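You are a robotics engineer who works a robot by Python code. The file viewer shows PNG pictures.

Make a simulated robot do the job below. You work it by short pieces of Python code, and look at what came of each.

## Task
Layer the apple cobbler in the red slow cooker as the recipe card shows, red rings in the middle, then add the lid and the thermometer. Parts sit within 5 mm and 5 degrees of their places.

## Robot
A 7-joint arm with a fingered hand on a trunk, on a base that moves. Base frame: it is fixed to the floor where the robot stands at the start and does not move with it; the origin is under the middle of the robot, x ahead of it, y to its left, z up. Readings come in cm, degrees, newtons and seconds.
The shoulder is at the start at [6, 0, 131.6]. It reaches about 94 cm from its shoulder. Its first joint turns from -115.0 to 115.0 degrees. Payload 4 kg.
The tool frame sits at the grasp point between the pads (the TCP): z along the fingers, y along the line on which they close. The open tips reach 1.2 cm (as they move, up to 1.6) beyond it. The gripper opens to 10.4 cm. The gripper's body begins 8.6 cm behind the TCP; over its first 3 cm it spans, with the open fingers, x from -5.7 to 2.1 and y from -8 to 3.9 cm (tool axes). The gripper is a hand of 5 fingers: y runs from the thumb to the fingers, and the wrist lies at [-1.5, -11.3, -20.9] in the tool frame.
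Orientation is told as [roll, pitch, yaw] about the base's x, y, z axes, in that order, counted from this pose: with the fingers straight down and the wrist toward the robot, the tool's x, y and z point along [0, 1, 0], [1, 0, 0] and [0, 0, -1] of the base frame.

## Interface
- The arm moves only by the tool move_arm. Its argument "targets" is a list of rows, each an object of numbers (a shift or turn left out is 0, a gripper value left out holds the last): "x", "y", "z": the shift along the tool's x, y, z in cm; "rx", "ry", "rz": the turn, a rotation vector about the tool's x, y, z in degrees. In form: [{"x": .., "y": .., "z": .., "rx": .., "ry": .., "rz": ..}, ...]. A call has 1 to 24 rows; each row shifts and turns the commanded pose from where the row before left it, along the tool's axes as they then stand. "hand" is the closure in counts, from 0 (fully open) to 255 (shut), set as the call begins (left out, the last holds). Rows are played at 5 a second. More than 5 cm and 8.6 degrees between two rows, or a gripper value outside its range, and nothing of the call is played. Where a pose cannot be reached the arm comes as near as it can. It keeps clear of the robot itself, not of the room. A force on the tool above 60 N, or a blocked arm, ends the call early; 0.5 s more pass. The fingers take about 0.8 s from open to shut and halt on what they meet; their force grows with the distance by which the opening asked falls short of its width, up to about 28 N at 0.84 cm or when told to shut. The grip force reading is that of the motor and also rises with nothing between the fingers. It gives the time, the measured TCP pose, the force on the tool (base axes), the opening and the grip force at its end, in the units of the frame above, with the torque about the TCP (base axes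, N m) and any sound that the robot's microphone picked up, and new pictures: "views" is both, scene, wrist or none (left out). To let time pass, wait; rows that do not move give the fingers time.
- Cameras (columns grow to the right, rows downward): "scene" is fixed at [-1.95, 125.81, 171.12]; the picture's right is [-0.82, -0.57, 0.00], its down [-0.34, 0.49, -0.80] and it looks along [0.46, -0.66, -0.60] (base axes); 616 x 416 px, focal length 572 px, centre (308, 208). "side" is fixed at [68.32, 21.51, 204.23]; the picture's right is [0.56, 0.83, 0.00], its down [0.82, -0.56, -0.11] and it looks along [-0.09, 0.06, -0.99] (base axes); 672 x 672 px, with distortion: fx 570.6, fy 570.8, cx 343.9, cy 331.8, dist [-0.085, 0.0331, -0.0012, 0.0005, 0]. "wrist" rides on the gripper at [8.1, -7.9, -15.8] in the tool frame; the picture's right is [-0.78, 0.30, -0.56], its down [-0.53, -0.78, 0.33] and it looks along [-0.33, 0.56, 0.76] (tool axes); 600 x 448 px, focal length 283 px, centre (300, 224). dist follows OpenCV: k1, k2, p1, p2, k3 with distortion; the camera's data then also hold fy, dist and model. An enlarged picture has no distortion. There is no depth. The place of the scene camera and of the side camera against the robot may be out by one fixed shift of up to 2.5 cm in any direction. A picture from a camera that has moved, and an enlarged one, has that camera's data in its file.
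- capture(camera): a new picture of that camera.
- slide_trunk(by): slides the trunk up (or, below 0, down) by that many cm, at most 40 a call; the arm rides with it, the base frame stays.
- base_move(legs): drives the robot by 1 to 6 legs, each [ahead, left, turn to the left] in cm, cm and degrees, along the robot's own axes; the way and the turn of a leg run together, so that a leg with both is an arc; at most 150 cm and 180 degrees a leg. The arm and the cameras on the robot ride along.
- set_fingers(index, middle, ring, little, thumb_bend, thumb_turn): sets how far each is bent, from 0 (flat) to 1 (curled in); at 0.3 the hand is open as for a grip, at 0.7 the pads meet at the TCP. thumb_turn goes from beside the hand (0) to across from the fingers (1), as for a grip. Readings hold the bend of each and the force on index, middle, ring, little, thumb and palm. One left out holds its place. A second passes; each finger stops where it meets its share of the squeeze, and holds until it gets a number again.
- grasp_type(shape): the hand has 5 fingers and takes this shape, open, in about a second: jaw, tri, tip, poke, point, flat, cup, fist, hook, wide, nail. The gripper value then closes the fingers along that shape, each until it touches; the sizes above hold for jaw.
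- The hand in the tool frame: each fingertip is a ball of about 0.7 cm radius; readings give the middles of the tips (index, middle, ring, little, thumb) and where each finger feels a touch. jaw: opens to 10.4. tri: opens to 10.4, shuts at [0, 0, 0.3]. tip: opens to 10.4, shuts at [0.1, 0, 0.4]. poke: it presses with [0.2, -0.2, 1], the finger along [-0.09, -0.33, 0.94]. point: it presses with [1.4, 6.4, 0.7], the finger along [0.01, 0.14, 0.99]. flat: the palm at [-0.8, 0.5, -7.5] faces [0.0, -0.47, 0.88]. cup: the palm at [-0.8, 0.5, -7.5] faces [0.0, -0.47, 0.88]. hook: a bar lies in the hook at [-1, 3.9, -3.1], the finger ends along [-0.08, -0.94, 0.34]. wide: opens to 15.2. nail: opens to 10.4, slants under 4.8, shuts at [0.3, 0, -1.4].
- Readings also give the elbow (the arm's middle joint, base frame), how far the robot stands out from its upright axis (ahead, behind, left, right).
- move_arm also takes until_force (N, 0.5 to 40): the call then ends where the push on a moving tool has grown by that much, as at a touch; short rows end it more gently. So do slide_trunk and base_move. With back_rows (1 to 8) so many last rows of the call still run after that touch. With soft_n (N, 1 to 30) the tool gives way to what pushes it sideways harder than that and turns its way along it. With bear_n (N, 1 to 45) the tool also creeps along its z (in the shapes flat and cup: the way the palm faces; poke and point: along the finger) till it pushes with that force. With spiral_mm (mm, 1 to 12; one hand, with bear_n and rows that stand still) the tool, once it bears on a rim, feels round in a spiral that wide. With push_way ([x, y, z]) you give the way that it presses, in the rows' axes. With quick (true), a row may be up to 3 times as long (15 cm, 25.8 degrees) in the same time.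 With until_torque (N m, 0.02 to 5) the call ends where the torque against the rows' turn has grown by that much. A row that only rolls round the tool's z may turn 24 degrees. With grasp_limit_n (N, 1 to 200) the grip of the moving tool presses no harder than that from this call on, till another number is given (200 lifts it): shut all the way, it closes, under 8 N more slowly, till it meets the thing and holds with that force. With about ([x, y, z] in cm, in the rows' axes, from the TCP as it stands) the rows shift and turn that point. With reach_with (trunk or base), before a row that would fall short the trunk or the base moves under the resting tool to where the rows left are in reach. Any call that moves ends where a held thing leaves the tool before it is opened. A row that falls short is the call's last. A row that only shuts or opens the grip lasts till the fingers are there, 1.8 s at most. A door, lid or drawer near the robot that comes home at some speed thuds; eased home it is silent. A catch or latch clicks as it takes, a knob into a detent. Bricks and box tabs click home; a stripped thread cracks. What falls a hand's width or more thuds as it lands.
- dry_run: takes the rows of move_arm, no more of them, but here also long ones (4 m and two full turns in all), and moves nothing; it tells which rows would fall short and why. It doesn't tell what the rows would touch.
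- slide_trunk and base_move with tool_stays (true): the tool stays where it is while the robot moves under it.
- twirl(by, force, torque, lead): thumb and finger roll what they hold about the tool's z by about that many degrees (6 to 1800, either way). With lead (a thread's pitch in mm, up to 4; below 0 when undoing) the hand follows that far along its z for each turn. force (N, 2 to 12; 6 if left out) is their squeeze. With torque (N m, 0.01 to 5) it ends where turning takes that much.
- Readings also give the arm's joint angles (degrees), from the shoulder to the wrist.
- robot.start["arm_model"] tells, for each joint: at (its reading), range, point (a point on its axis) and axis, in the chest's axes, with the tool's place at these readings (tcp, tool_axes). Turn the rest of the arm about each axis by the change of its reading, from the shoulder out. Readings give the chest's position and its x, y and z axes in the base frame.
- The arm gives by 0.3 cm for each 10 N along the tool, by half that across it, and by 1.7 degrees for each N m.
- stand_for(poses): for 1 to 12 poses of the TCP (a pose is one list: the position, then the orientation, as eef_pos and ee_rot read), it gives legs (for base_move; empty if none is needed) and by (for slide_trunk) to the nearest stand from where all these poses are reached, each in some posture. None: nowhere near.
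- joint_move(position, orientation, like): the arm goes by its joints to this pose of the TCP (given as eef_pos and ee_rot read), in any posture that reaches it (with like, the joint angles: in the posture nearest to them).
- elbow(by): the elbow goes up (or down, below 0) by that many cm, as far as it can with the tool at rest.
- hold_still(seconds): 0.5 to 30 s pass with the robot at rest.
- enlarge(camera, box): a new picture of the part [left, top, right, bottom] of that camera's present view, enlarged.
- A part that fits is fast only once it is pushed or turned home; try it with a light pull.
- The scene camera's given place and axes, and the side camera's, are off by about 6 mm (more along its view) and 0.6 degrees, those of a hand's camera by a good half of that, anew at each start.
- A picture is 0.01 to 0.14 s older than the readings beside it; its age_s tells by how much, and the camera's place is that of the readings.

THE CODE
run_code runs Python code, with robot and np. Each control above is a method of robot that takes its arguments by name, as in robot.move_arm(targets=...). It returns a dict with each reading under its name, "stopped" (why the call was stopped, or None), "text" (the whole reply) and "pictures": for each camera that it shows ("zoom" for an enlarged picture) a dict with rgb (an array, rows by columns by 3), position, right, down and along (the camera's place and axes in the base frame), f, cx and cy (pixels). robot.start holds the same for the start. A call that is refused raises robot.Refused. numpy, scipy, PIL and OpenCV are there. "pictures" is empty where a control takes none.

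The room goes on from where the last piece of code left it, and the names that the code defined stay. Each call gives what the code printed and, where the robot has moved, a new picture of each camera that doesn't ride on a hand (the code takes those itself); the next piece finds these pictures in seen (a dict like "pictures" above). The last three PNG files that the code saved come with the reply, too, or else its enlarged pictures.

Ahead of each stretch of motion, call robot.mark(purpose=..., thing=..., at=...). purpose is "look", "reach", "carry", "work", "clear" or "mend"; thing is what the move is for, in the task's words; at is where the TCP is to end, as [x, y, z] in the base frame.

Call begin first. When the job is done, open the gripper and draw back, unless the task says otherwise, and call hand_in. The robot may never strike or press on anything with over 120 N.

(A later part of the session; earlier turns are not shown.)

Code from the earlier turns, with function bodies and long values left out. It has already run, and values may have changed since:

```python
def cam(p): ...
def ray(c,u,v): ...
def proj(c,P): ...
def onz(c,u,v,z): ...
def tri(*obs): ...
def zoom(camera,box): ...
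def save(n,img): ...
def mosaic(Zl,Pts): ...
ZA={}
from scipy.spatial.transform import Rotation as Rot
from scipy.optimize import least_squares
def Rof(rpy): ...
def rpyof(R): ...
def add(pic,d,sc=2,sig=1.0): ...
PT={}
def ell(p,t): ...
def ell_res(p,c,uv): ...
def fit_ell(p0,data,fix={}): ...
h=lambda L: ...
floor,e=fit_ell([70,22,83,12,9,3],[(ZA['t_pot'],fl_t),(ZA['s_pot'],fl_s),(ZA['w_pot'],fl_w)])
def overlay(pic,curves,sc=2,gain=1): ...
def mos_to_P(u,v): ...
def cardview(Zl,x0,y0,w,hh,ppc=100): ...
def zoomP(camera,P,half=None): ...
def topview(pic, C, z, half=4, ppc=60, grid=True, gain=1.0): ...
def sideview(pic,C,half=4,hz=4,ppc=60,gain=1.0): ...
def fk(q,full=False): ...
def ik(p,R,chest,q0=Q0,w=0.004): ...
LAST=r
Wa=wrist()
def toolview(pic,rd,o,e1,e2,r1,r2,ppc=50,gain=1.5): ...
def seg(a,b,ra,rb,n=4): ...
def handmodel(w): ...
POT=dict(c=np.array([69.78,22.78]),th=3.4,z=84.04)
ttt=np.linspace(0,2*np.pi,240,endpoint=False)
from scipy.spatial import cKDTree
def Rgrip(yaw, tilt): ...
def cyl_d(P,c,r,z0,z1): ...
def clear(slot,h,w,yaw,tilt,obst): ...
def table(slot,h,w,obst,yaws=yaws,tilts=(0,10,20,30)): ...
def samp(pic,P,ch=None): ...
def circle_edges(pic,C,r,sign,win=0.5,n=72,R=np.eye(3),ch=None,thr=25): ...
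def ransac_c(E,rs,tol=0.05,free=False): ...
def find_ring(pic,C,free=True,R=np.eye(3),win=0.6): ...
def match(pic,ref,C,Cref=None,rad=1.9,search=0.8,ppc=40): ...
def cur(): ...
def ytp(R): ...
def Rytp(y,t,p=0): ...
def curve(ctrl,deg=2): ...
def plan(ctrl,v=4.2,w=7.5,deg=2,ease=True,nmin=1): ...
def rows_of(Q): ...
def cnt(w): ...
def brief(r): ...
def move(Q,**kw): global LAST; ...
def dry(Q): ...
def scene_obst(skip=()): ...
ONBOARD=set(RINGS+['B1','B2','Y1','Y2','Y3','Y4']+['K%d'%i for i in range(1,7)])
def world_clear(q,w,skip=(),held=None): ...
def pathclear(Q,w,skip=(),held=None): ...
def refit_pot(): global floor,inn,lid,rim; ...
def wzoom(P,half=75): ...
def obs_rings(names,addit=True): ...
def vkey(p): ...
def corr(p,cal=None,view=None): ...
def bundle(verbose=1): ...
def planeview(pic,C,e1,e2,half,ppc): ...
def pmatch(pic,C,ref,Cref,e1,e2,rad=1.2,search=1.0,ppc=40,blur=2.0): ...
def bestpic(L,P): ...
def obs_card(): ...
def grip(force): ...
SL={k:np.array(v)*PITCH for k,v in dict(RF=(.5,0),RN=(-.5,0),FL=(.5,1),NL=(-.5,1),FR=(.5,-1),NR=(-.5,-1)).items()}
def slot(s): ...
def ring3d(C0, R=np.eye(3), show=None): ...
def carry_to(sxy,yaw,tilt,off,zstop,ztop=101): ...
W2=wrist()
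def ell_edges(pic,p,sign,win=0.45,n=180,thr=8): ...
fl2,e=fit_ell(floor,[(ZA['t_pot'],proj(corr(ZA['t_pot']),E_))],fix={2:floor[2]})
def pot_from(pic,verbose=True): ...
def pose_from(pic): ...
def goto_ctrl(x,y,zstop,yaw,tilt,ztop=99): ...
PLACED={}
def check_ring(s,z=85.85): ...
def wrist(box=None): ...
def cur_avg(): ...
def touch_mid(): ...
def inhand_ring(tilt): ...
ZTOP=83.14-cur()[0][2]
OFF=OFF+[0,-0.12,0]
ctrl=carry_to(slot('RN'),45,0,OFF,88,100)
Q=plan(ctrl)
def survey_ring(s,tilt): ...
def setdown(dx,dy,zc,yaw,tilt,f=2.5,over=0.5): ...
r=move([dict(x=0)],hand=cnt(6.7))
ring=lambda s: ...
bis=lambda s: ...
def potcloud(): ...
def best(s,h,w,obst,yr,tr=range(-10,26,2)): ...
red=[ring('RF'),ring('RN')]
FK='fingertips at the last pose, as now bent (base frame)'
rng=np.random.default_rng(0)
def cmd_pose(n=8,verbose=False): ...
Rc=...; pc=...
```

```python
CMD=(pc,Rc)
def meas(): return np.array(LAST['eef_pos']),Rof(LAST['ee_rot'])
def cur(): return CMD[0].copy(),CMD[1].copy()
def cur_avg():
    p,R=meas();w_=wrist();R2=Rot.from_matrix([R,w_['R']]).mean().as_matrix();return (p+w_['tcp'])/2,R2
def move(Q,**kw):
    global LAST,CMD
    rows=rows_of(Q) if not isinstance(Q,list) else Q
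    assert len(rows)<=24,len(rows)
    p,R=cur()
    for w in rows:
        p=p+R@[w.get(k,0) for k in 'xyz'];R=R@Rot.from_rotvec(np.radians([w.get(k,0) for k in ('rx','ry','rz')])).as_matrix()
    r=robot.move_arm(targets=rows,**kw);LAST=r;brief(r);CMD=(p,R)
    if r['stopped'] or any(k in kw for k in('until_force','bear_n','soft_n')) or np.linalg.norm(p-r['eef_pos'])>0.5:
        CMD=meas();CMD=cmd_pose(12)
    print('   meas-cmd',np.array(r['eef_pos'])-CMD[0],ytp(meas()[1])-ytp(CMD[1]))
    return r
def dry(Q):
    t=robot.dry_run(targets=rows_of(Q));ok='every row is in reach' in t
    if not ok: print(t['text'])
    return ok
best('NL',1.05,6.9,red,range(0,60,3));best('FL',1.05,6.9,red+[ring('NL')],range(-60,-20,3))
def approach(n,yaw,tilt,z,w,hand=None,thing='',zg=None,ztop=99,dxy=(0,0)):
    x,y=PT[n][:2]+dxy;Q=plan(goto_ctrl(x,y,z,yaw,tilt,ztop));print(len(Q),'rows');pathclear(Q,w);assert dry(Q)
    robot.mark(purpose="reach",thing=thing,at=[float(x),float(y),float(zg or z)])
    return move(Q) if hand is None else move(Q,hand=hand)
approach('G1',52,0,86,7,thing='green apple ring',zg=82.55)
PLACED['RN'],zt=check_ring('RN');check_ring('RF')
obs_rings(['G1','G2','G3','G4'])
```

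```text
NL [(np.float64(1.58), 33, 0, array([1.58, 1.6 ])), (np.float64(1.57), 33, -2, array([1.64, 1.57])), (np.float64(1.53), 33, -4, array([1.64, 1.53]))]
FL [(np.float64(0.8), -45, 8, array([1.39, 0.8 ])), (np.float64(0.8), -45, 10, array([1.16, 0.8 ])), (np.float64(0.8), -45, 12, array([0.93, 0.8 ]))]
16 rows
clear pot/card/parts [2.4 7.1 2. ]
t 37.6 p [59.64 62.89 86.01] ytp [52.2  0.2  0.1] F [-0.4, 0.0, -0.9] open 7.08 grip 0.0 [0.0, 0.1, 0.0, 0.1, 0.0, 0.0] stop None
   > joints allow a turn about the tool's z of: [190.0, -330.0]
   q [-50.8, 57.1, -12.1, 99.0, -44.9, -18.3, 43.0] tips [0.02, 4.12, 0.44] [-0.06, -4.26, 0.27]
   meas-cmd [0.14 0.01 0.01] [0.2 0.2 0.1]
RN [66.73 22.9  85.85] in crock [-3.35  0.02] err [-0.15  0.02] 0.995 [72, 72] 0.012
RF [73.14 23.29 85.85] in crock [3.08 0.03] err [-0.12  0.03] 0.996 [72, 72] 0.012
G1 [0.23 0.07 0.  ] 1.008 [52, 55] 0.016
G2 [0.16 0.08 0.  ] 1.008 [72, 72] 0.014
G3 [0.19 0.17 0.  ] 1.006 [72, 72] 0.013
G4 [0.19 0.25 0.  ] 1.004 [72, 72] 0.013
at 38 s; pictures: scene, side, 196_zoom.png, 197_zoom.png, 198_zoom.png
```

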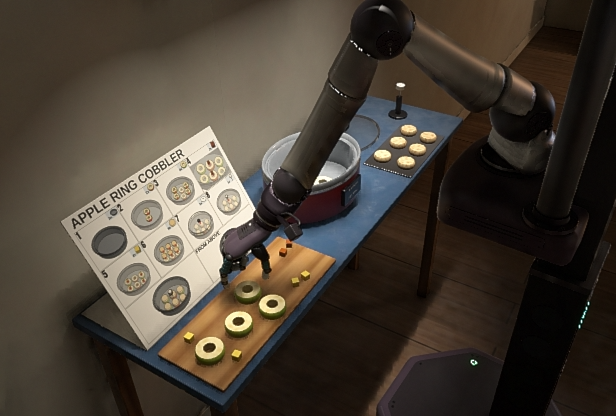

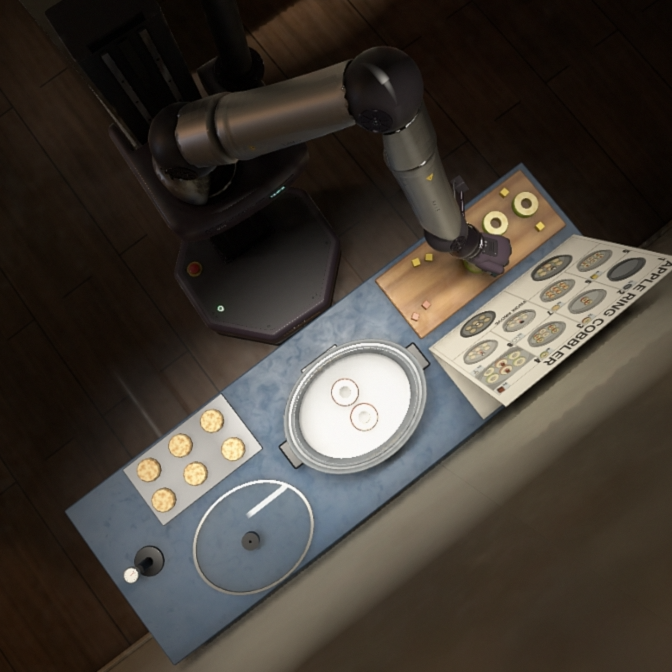

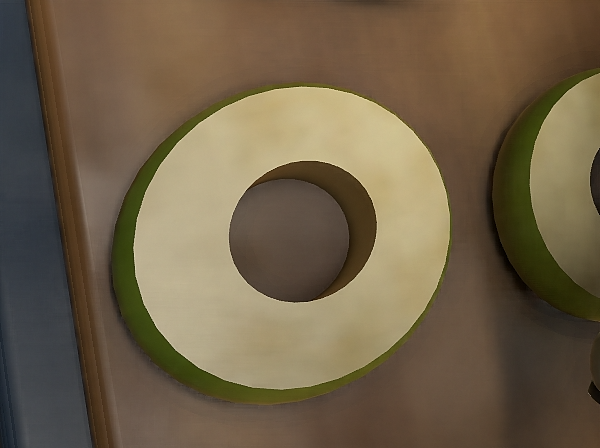

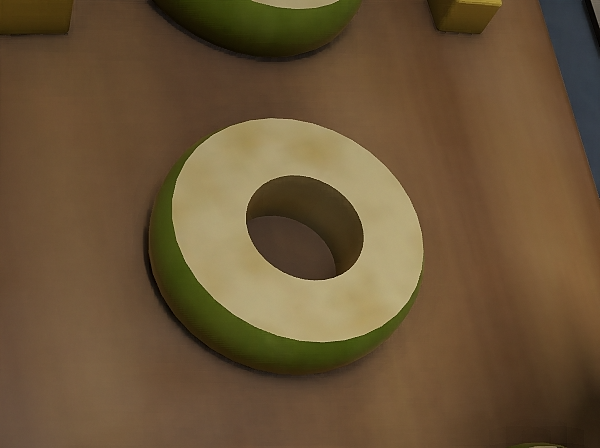

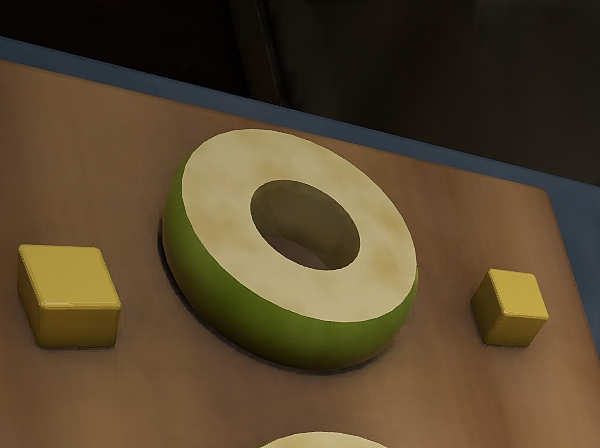

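```python
BIAS=np.array([0.05,-0.13,0])
def pick_ring(n,d,yaw,tilt,zg=82.52):
    global ZTOP,OFF
    R=Rytp(yaw,tilt);x,y=PT[n][:2]+d-(R@[0,-0.08,0.33])[:2]
    zg=zg-0.33*(1-np.cos(np.radians(tilt)))
    robot.mark(purpose="reach",thing="green apple ring",at=[float(x),float(y),float(zg)])
    r=move(plan([[x,y,84.3,yaw,tilt],[x,y,zg,yaw,tilt]],v=2));assert not r['stopped']
    r=grip(8);assert 4.6<r['opening']<5.8
    ZTOP=83.14-cur_avg()[0][2];OFF=inhand_ring(tilt)+BIAS;ONBOARD.discard(n)
def carry_ring(s,yaw,tilt):
    ctrl=carry_to(slot(s),yaw,tilt,OFF,88,100.5);Q=plan(ctrl);print(len(Q),'rows');pathclear(Q[1:],5.7,held=2.9);assert dry(Q)
    robot.mark(purpose="carry",thing="green apple ring",at=[float(ctrl[-1][0]),float(ctrl[-1][1]),85.15])
    r=move(Q);assert not r['stopped']
    o=inhand_ring(tilt)+BIAS;pc,Rc=cur();print('  ring by commanded pose',pc+Rc@o,'target',slot(s))
    p,R=cur_avg();C=p+R@o;print('  ring by measured',C)
    w_=wrist();print('  pot by wrist',pot_from(w_))
    zs=zoomP('scene',C);zt=zoomP('side',C);print('  scene',find_ring(zs,C),'\n  side',find_ring(zt,C))
    save('a.png',np.clip(w_['rgb']*1.2,0,255));save('b.png',zs['rgb']);save('c.png',zt['rgb'])
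    return slot(s)-(pc+Rc@o)[:2]
pick_ring('G1',np.array([0.1,0.03]),52,0)
dxy=carry_ring('NL',36.5,0);print(dxy)
```

```text
t 38.7 p [59.75 63.13 82.6 ] ytp [52.1  0.2  0.2] F [-0.5, 0.1, -0.5] open 7.08 grip 0.0 [0.1, 0.1, 0.0, 0.0, 0.0, 0.0] stop None
   > joints allow a turn about the tool's z of: [190.0, -330.0]
   q [-52.0, 62.8, -13.8, 96.2, -40.8, -21.0, 41.0] tips [0.02, 4.12, 0.44] [-0.06, -4.26, 0.27]
   meas-cmd [0.1  0.15 0.08] [0.1 0.2 0.2]
t 40.2 p [59.77 63.14 82.58] ytp [52.1  0.2  0.2] F [-0.2, 0.1, 1.1] open 5.07 grip 8.2 [7.3, 0.1, 0.0, 0.0, 7.2, 0.0] stop None
   > mean force: [0.13, -0.1, -0.05]
   > touch: [[0.03, 2.51, 0.4], -, -, -, [-0.05, -3.05, 0.28]]
   > joints allow a turn about the tool's z of: [190.0, -330.0]
   q [-52.0, 62.9, -13.8, 96.1, -40.7, -21.0, 40.9] tips [-0.04, 2.94, 0.44] [-0.02, -3.59, 0.38]
   meas-cmd [0.12 0.16 0.06] [0.1 0.2 0.2]
  vision [-0.   -0.08 -0.58] 1.008 [45, 49] 0.019
15 rows
clear pot/card/parts [1.8 7.  2. ]
t 43.8 p [66.98 29.58 88.08] ytp [36.7 -0.2  0. ] F [-0.6, -0.6, -0.1] open 5.0 grip 7.7 [7.2, 0.1, 0.0, 0.0, 7.3, 0.0] stop None
   > touch: [[0.17, 2.48, 0.35], -, -, -, [-0.08, -3.08, 0.21]]
   > joints allow a turn about the tool's z of: [240.0, 0.0]
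   q [19.6, 51.4, 18.3, 111.8, -58.3, -14.7, 12.4] tips [-0.04, 2.94, 0.44] [-0.02, -3.59, 0.38]
   meas-cmd [0.28 0.19 0.08] [ 0.2 -0.2 -0. ]
  vision [ 0.04 -0.08 -0.58] 1.002 [52, 43] 0.017
  ring by commanded pose [66.48 29.34 88.58] target [66.51 29.31]
  ring by measured [66.65 29.52 88.65]
  pot by wrist (array([69.84, 23.17, 84.1 ]), 47, 96)
  scene (array([66.66, 29.35, 88.65]), np.float64(0.999), [26, 7], np.float64(0.019)) 
  side (array([66.46, 29.45, 88.65]), np.float64(1.0), [20, 14], np.float64(0.035))
[ 0.03 -0.03]
at 44 s; pictures: scene, side, a.png, b.png, c.png
```

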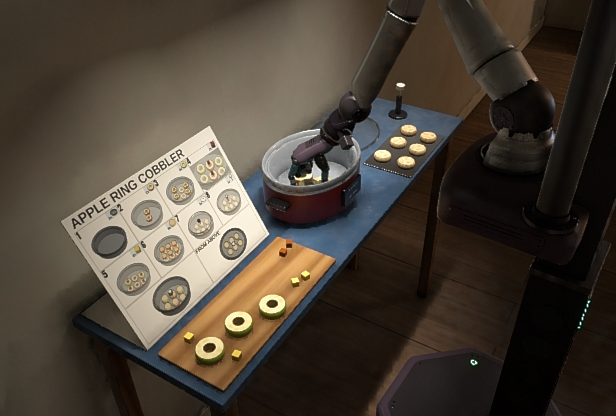

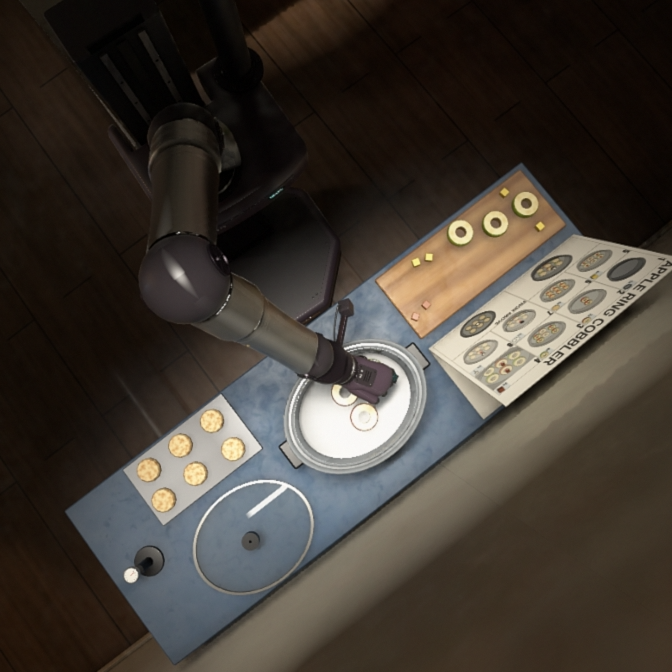

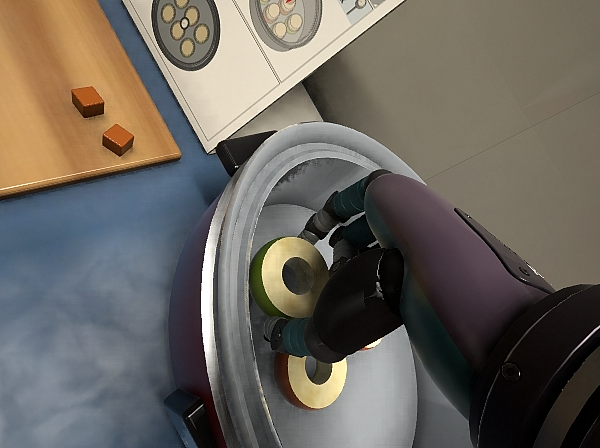

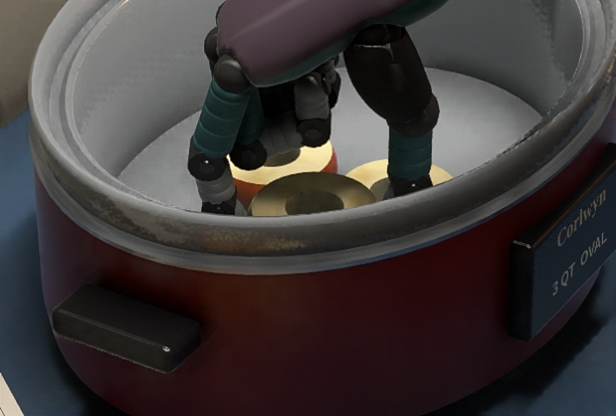

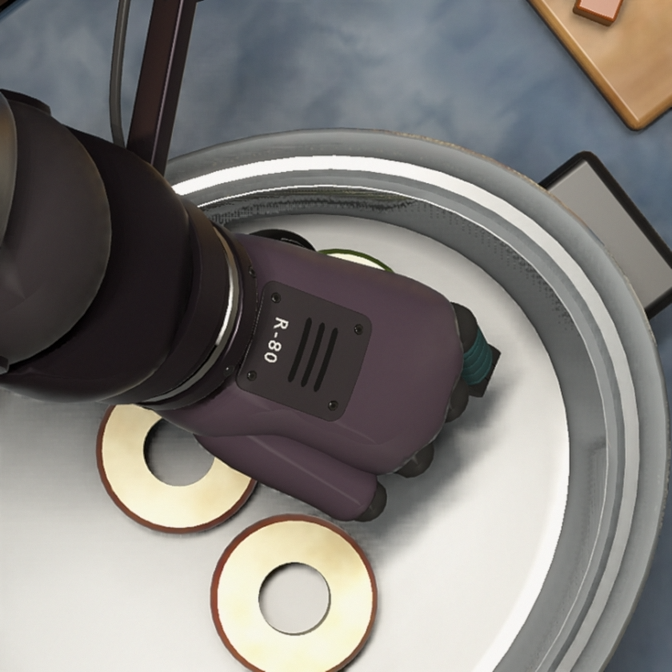

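```python
def put(dx,dy,zc,yaw,tilt,w,thing,tol=0.4):
    r=setdown(dx,dy,zc,yaw,tilt)
    assert abs(r['eef_pos'][2]-zc)<tol, 'touched at another height'
    p=cur()[0];robot.mark(purpose="clear",thing=thing,at=[float(p[0]),float(p[1]),99])
    return move([dict(x=0)],hand=cnt(w))
put(0,-0.1,85.2,36.5,0,6.7,'green apple ring')
print([(y,float(world_clear(np.array([*PT['G2'][:2],82.5,y,0,0]),6.9,['G2'])[2])) for y in range(-60,91,15)])
approach('G2',0,4,86,7,thing='green apple ring',zg=82.55)
PLACED['NL'],zt=check_ring('NL')
obs_rings(['G2','G3','G4'])
```

```text
t 46.1 p [66.77 29.3  85.03] ytp [36.7 -0.1  0.1] F [0.2, -0.4, 0.6] open 5.01 grip 8.1 [7.7, 0.1, 0.0, 0.1, 7.7, 0.1] stop stopped in row 9: the force on the tool changed by as much as was asked; the commanded pose now lies on the row's line, as far along as the tool got
   > touch: [[0.12, 2.55, 0.41], -, -, -, [-0.08, -3.15, 0.33]]
   > joints allow a turn about the tool's z of: [240.0, 0.0]
   > stopped in row 9: the force on the tool changed by as much as was asked; the commanded pose now lies on the row's line, as far along as the tool got
   q [16.5, 55.6, 14.1, 110.1, -54.3, -18.4, 8.6] tips [-0.05, 2.91, 0.36] [-0.02, -3.59, 0.38]
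   meas-cmd [0.03 0.03 0.03] [ 0.14 -0.23  0.18]
t 47.6 p [66.77 29.28 85.03] ytp [36.7 -0.1  0.1] F [0.4, 0.4, 0.4] open 6.69 grip 0.1 [0.1, 0.0, 0.0, 0.0, 0.0, 0.1] stop None
   > mean force: [-0.07, 0.38, 0.21]
   > joints allow a turn about the tool's z of: [240.0, 0.0]
   q [16.4, 55.6, 14.1, 110.1, -54.3, -18.5, 8.6] tips [-0.02, 4.11, 0.38] [0.0, -4.2, 0.29]
   meas-cmd [0.03 0.01 0.03] [ 0.14 -0.23  0.18]
[(-60, 2.4), (-45, 3.5), (-30, 4.5), (-15, 4.6), (0, 3.9), (15, 2.8), (30, 1.8), (45, 0.9), (60, 0.3), (75, 0.3), (90, 0.8)]
15 rows
clear pot/card/parts [ 1.8 10.8  2. ]
t 52.3 p [52.56 63.45 85.69] ytp [0.31 4.2  0.2 ] F [-0.4, -0.6, 0.7] open 6.69 grip 0.0 [0.1, 0.0, 0.0, 0.0, 0.1, 0.1] stop None
   > joints allow a turn about the tool's z of: [140.0, -80.0]
   q [-96.5, 70.2, -45.9, 98.1, 21.5, 15.6, 56.8] tips [-0.02, 4.11, 0.38] [0.0, -4.2, 0.29]
   meas-cmd [ 0.1   0.08 -0.31] [0.31 0.2  0.2 ]
NL [66.45 29.28 85.85] in crock [-3.25  6.4 ] err [-0.05  0.  ] 0.995 [72, 72] 0.011
G2 [ 0.18 -0.1   0.  ] 1.003 [33, 52] 0.014
G3 [ 0.22 -0.03  0.  ] 1.005 [72, 72] 0.012
G4 [0.23 0.07 0.  ] 1.006 [72, 72] 0.014
at 52 s; pictures: scene, side, 229_zoom.png, 230_zoom.png, 231_zoom.png
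```

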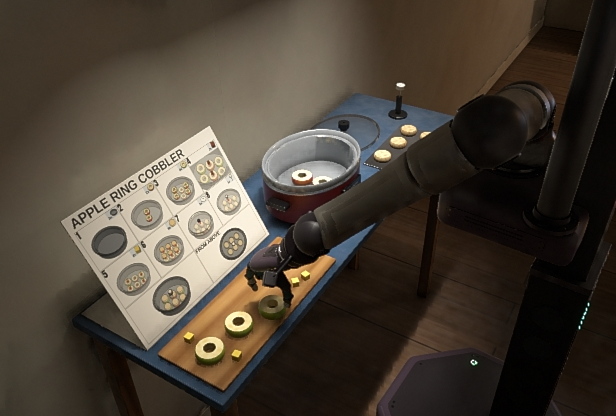

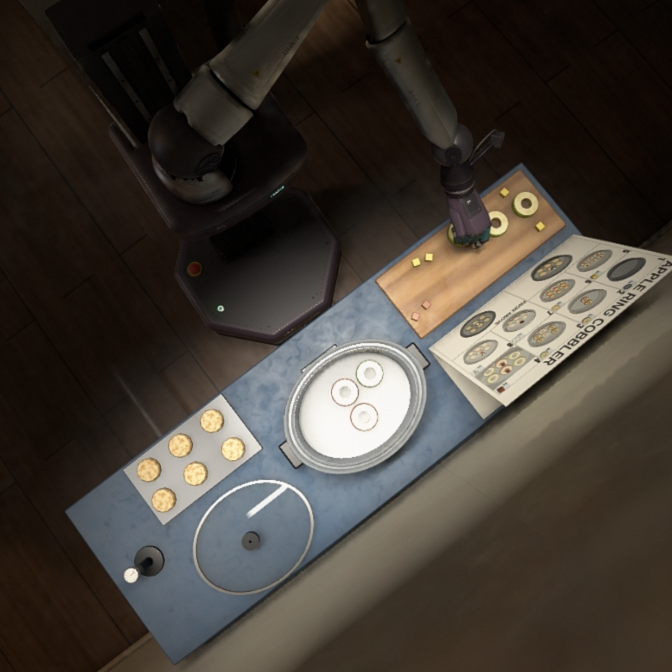

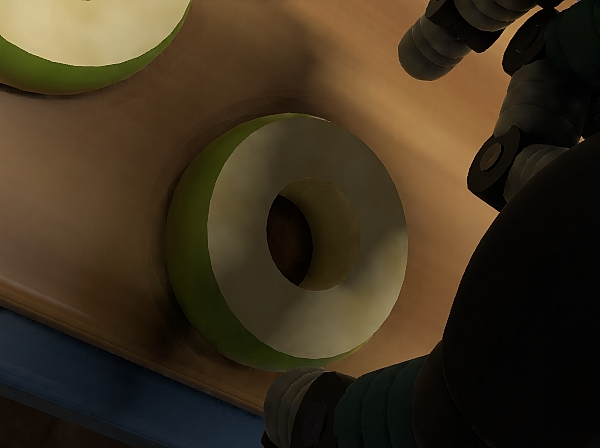

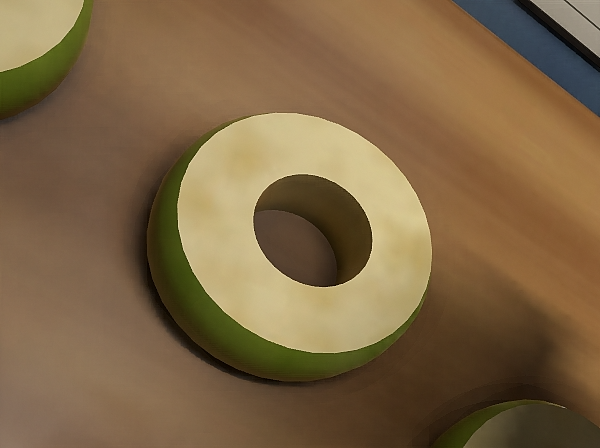

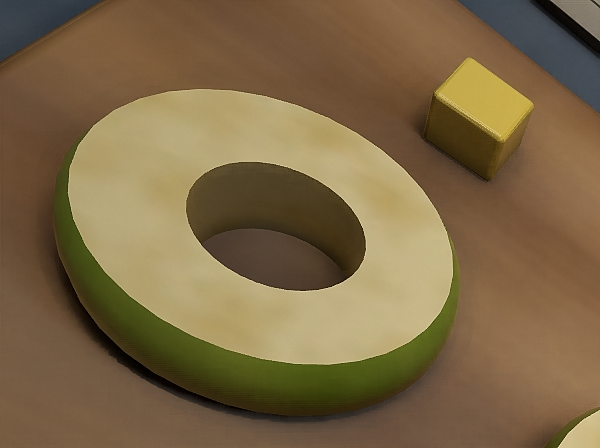

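```python
obs_card();old=PT['G2'].copy();bundle(0);print(old,PT['G2'],PT['G3'],PT['G4'])
refit_pot()
t_,d_,E_,N_=ell_edges(ZA['t_pot'],fl2*[1,1,0,1,1,1]+[0,0,floor[2],0,0,0],-1)
fl2,e=fit_ell(floor,[(ZA['t_pot'],proj(corr(ZA['t_pot']),E_))],fix={2:floor[2]});print(fl2,e)
POT['c']=fl2[:2].copy();POT['th']=3.3
print(pot_from(W2),pot_from(Wa))
for s in list(PLACED): PLACED[s],_=check_ring(s,floor[2]+2)
obs_rings(['G2'],False)
```

```text
c0 [ 0.1  -0.    0.17] 1.0
c1 [ 0.1  -0.    0.16] 0.99
c2 [ 0.09 -0.01  0.15] 0.99
c3 [ 0.1  -0.02  0.17] 0.97
c4 [0.08 0.   0.14] 0.99
c5 [ 0.09 -0.02  0.15] 1.0
c8 [ 0.11 -0.    0.19] 0.99
c13 [0.1  0.01 0.17] 0.99
scene [-0.34  1.46 -2.04  0.18 -0.88  0.07]
side [-0.62  0.86 -0.56 -0.14  0.08 -0.25]
wrist [-0.03  0.01 -0.06 -0.13 -0.1   0.28]
wrist sd [0.07 0.07 0.09 0.11 0.09 0.09] cost 31.1 365
[52.46 63.37 83.13] [52.55 63.34 83.18] [55.24 70.96 83.18] [55.47 79.22 83.18]
floor [70.09 23.03 83.87 12.51  9.92  3.88] 0.056379491819968916
rim [70.11 23.02 92.72 14.97 11.73  3.84] 0.12219877343784481
inner [70.11 22.99 91.52 12.86 10.21  3.31] 0.13499323371009653
lid [ 80.89 -10.44  80.72  13.81  10.95   3.68] 0.10908189496389428
{'c': array([70.1 , 23.01]), 'th': 3.3, 'z': np.float64(83.86836409645193)}
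[70.12 23.04 83.87 12.54  9.82  3.11] 0.0590543440732624
(array([70.09, 23.17, 83.88]), 95, 113) (array([70.15, 23.1 , 83.78]), 122, 169)
RF [73.19 23.24 85.87] in crock [3.08 0.03] err [-0.12  0.03] 0.997 [72, 72] 0.012
RN [66.77 22.87 85.87] in crock [-3.35  0.02] err [-0.15  0.02] 0.995 [72, 72] 0.012
NL [66.5  29.24 85.87] in crock [-3.25  6.4 ] err [-0.05  0.  ] 0.996 [72, 72] 0.011
G2 [ 0.05 -0.05  0.  ] 0.997 [32, 51] 0.013
at 52 s; pictures: 244_zoom.png, 245_zoom.png, 246_zoom.png
```

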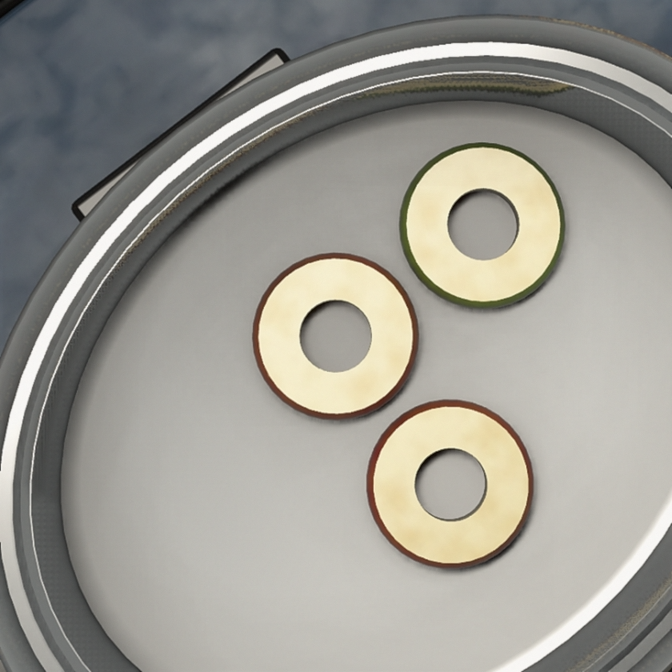

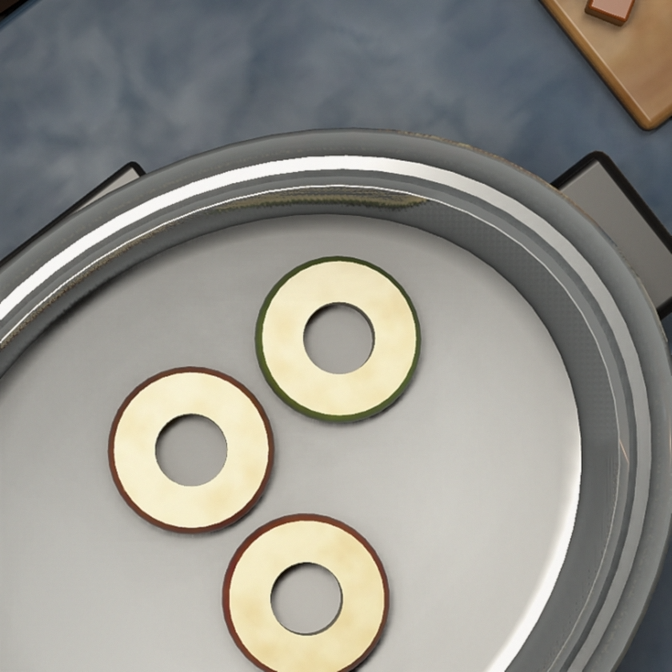

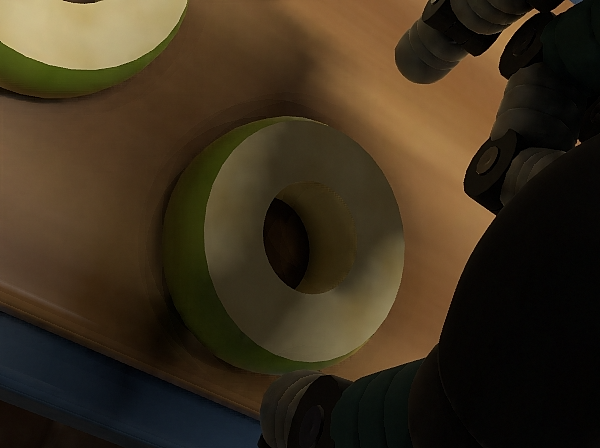

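```python
def resync():
    global CMD
    old=CMD;CMD=meas();CMD=cmd_pose(12);print('  resync',CMD[0]-old[0],ytp(CMD[1])-ytp(old[1]),'meas-cmd',cur_avg()[0]-CMD[0])
resync()
def pick_ring(n,d,yaw,tilt,zg=82.58):
    global ZTOP,OFF
    R=Rytp(yaw,tilt);x,y=PT[n][:2]+d-(R@[0,-0.08,0.33])[:2]
    zg=zg-0.33*(1-np.cos(np.radians(tilt)))
    robot.mark(purpose="reach",thing="green apple ring",at=[float(x),float(y),float(zg)])
    r=move(plan([[x,y,84.3,yaw,tilt],[x,y,zg,yaw,tilt]],v=1.6,nmin=3));assert not r['stopped']
    r=grip(8);assert 4.6<r['opening']<5.8
    ZTOP=PT[n][2]-cur_avg()[0][2];OFF=inhand_ring(tilt)+BIAS;ONBOARD.discard(n)
BIAS=np.array([0.05,-0.12,0])
pick_ring('G2',np.array([0.0,-0.03]),0,4,zg=82.68)
dxy=carry_ring('FL',-41,4);print(dxy)
```

```text
resync [0.   0.01 0.07] [ 0.04 -0.05  0.06] meas-cmd [ 0.16  0.14 -0.28]
t 53.6 p [52.64 63.24 82.57] ytp [0.31 4.2  0.2 ] F [-0.4, 0.4, 0.3] open 6.69 grip 0.1 [0.0, 0.0, 0.0, 0.1, 0.0, 0.1] stop None
   > joints allow a turn about the tool's z of: [140.0, -80.0]
   q [-95.5, 74.5, -44.1, 96.3, 22.7, 13.4, 58.2] tips [-0.02, 4.11, 0.38] [0.0, -4.2, 0.29]
   meas-cmd [ 0.01 -0.1  -0.11] [0.31 0.2  0.2 ]
t 54.9 p [52.64 63.22 82.56] ytp [0.31 4.2  0.1 ] F [-0.1, -0.4, 0.3] open 5.12 grip 8.2 [6.6, 0.0, 0.1, 0.0, 6.7, 0.0] stop None
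   > mean force: [0.01, 0.05, 0.03]
   > touch: [[0.09, 2.71, 0.42], -, -, -, [-0.11, -3.05, 0.3]]
   > joints allow a turn about the tool's z of: [140.0, -80.0]
   q [-95.5, 74.5, -44.1, 96.4, 22.7, 13.4, 58.2] tips [0.02, 3.18, 0.52] [0.06, -3.52, 0.43]
   meas-cmd [ 0.01 -0.12 -0.12] [0.31 0.2  0.1 ]
  vision [-0.06 -0.01 -0.58] 0.991 [29, 37] 0.02
16 rows
clear pot/card/parts [1.8 6.  3. ]
t 58.7 p [73.06 29.54 87.79] ytp [-41.2   4.1   0. ] F [0.7, -0.4, 0.7] open 5.06 grip 8.0 [7.5, 0.1, 0.0, 0.0, 7.7, 0.1] stop None
   > touch: [[0.07, 2.7, 0.41], -, -, -, [-0.09, -3.02, 0.3]]
   > joints allow a turn about the tool's z of: [140.0, -240.0]
   q [-50.3, 68.3, -46.9, 96.6, 24.0, 15.7, 49.3] tips [0.02, 3.18, 0.52] [0.06, -3.52, 0.43]
   meas-cmd [ 0.04  0.04 -0.21] [-0.2  0.1 -0. ]
  vision [-0.06 -0.02 -0.58] 1.002 [0, 36] 0.02
  ring by commanded pose [72.93 29.62 88.58] target [72.94 29.61]
  ring by measured [73.   29.68 88.39]
  pot by wrist (array([70.14, 23.04, 83.98]), 62, 103)
  scene (array([72.99, 29.56, 88.39]), np.float64(1.021), [0, 15], np.float64(0.022)) 
  side (array([72.37, 29.66, 88.39]), np.float64(0.974), [22, 3], np.float64(0.032))
[ 0.01 -0.01]
at 59 s; pictures: scene, side, a.png, b.png, c.png
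```

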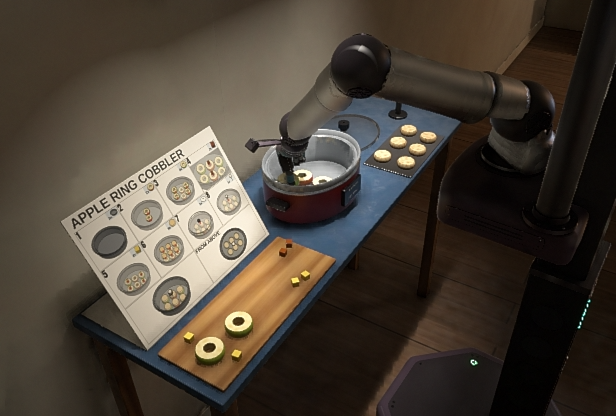

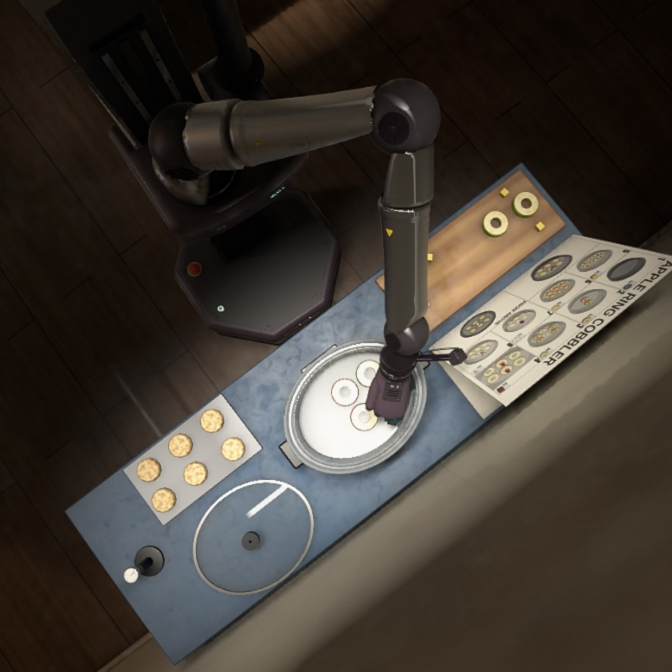

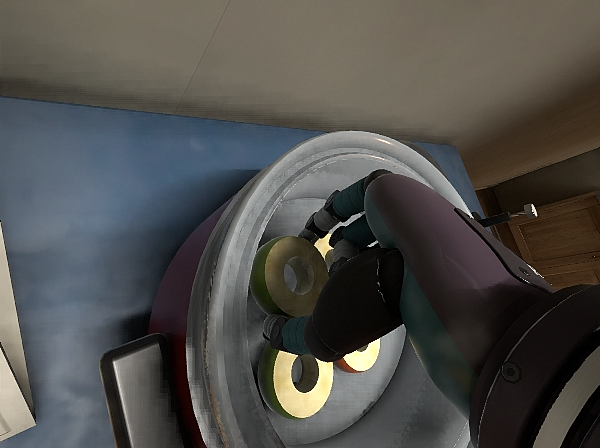

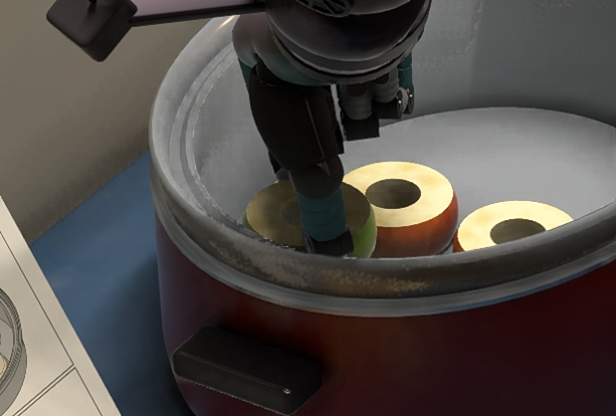

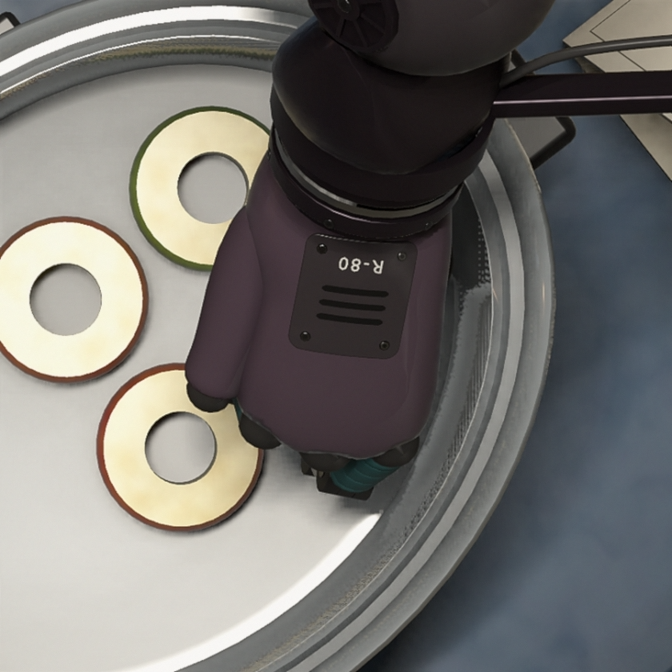

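```python
put(0,0,85.15,-41,4,6.6,'green apple ring')
print([(y,float(world_clear(np.array([*PT['G3'][:2],82.5,y,16,0]),6.9,['G3'])[2])) for y in range(-60,91,15)])
approach('G3',-10,16,86,7,thing='green apple ring',zg=82.55,ztop=100)
PLACED['FL'],zt=check_ring('FL')
for s in ['RF','RN','NL']: check_ring(s)
obs_rings(['G3','G4']);resync()
```

```text
t 61.0 p [73.16 29.44 85.04] ytp [-41.1   4.    0. ] F [0.0, -0.5, 0.8] open 5.07 grip 8.5 [7.9, 0.0, 0.1, 0.0, 7.6, 0.1] stop stopped in row 9: the force on the tool changed by as much as was asked; the commanded pose now lies on the row's line, as far along as the tool got
   > touch: [[0.15, 2.66, 0.4], -, -, -, [-0.14, -2.89, 0.34]]
   > joints allow a turn about the tool's z of: [140.0, -240.0]
   > stopped in row 9: the force on the tool changed by as much as was asked; the commanded pose now lies on the row's line, as far along as the tool got
   q [-49.3, 71.7, -45.4, 95.0, 24.9, 14.0, 50.3] tips [0.02, 3.18, 0.52] [0.06, -3.52, 0.43]
   meas-cmd [ 0.22 -0.03 -0.08] [-0.04  0.   -0.05]
t 62.5 p [73.03 29.4  85.09] ytp [-41.11   4.    -0.1 ] F [0.0, -0.5, -0.4] open 6.7 grip 0.1 [0.0, 0.0, 0.0, 0.1, 0.0, 0.0] stop None
   > mean force: [0.0, 0.15, 0.37]
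   > joints allow a turn about the tool's z of: [140.0, -240.0]
   q [-49.4, 71.7, -45.4, 95.2, 24.9, 13.9, 50.3] tips [0.04, 3.99, 0.42] [-0.07, -4.12, 0.27]
   meas-cmd [ 0.09 -0.07 -0.03] [-0.05  0.   -0.15]
[(-60, 1.1), (-45, 1.4), (-30, 1.9), (-15, 2.7), (0, 3.7), (15, 3.8), (30, 2.7), (45, 1.7), (60, 0.9), (75, 0.5), (90, 0.4)]
17 rows
clear pot/card/parts [1.8 5.1 1.9]
t 66.5 p [55.29 71.05 85.88] ytp [-9.93 16.1  -0.1 ] F [-0.1, 0.3, -0.5] open 6.7 grip 0.0 [0.0, 0.1, 0.0, 0.0, 0.0, 0.0] stop None
   > joints allow a turn about the tool's z of: [50.0, -170.0]
   q [-90.4, 82.0, -50.4, 64.1, 14.3, 52.5, 69.3] tips [0.04, 3.99, 0.42] [-0.07, -4.12, 0.27]
   meas-cmd [ 0.05  0.09 -0.12] [ 0.07  0.1  -0.1 ]
FL [73.11 29.56 85.85] in crock [3.36 6.34] err [ 0.16 -0.06] 0.995 [72, 72] 0.011
RF [73.19 23.24 85.85] in crock [3.08 0.03] err [-0.12  0.03] 0.997 [72, 72] 0.012
RN [66.77 22.87 85.85] in crock [-3.35  0.02] err [-0.15  0.02] 0.996 [72, 72] 0.012
NL [66.5  29.24 85.85] in crock [-3.25  6.4 ] err [-0.05  0.  ] 0.996 [72, 72] 0.011
G3 [-0.1  -0.14  0.  ] 0.994 [46, 40] 0.013
G4 [-0.07 -0.11  0.  ] 0.998 [72, 72] 0.014
  resync [ 0.03 -0.03 -0.07] [-0.02  0.04 -0.12] meas-cmd [-0.03  0.09 -0.05]
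at 67 s; pictures: scene, side, 291_zoom.png, 292_zoom.png, 293_zoom.png
```

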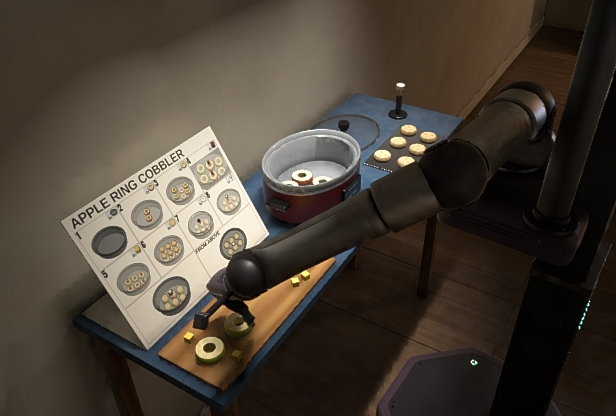

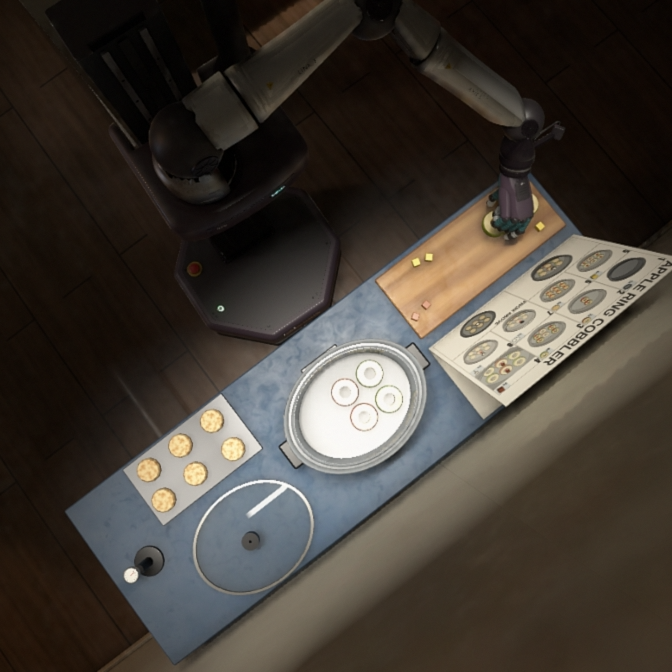

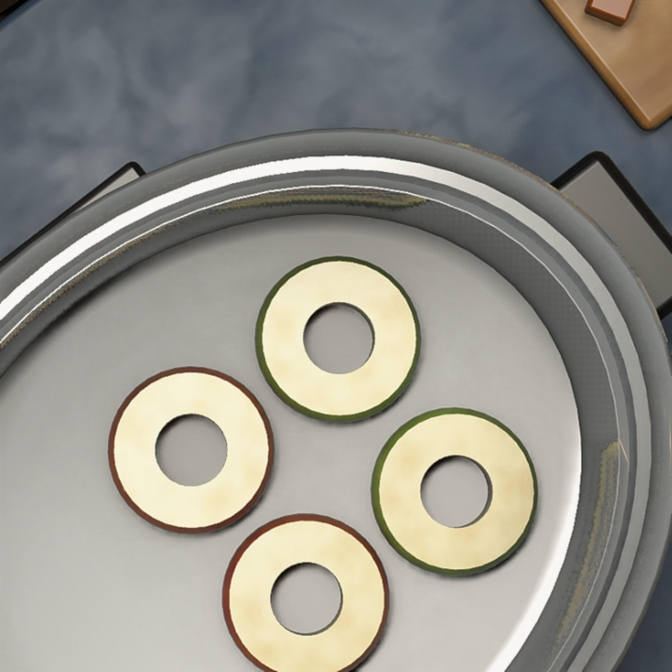

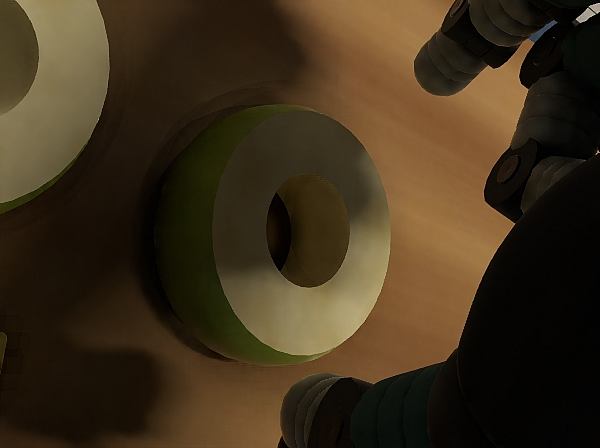

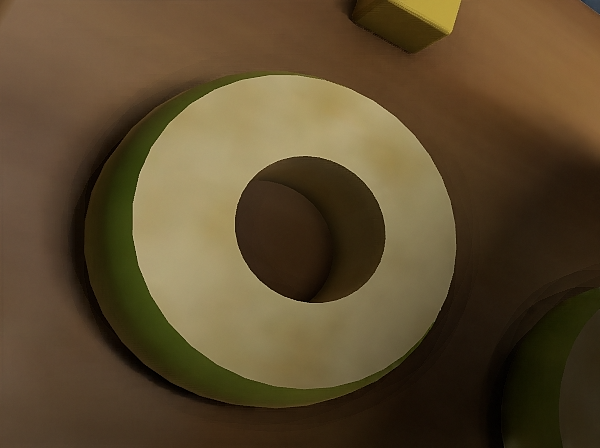

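```python
pick_ring('G3',np.array([-0.05,-0.1]),-10,16,zg=82.6)
dxy=carry_ring('NR',-27,16);print(dxy)
```

```text
t 67.8 p [55.12 70.91 82.74] ytp [-9.83 16.1  -0.1 ] F [-0.4, -0.4, 0.0] open 6.7 grip 0.1 [0.1, 0.0, 0.0, 0.0, 0.0, 0.0] stop None
   > joints allow a turn about the tool's z of: [40.0, -160.0]
   q [-89.6, 85.7, -49.5, 61.6, 14.7, 51.5, 71.4] tips [0.04, 3.99, 0.42] [-0.07, -4.12, 0.27]
   meas-cmd [-0.16 -0.03  0.15] [ 0.17  0.1  -0.1 ]
t 69.5 p [55.12 70.91 82.72] ytp [-9.86 16.   -0.21] F [-0.2, 0.2, -0.2] open 5.12 grip 7.8 [7.5, 0.0, 0.0, 0.0, 7.6, 0.0] stop None
   > mean force: [0.0, -0.09, -0.18]
   > touch: [[-0.15, 2.69, 0.47], -, -, -, [0.1, -3.04, 0.26]]
   > joints allow a turn about the tool's z of: [40.0, -160.0]
   q [-89.6, 85.7, -49.5, 61.7, 14.7, 51.5, 71.4] tips [-0.02, 3.04, 0.33] [0.0, -3.51, 0.34]
   meas-cmd [-0.16 -0.03  0.13] [ 0.14 -0.   -0.21]
  vision [-0.39  0.04 -0.37] 0.999 [19, 28] 0.023
20 rows
clear pot/card/parts [2.  9.5 3.2]
t 74.1 p [67.31 16.89 88.02] ytp [-26.94  16.2    0.21] F [-0.2, -0.5, 0.5] open 5.08 grip 8.2 [7.1, 0.0, 0.0, 0.0, 7.0, 0.0] stop None
   > touch: [[-0.13, 2.63, 0.43], -, -, -, [0.13, -3.01, 0.34]]
   > joints allow a turn about the tool's z of: [170.0, -230.0]
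   q [-36.7, 61.6, -41.3, 110.3, 9.2, -2.5, 32.0] tips [-0.02, 3.04, 0.33] [0.0, -3.51, 0.34]
   meas-cmd [-0.16  0.27  0.02] [0.06 0.2  0.21]
  vision [-0.43  0.04 -0.36] 0.999 [10, 15] 0.014
  ring by commanded pose [67.27 16.43 88.45] target [67.29 16.46]
  ring by measured [67.21 16.71 88.41]
  pot by wrist (array([70.24, 23.04, 83.83]), 88, 97)
  scene (array([67.52, 16.53, 88.41]), np.float64(1.012), [1, 14], np.float64(0.014)) 
  side (array([66.92, 16.88, 88.41]), np.float64(1.024), [10, 3], np.float64(0.023))
[0.02 0.04]
at 74 s; pictures: scene, side, a.png, b.png, c.png
```

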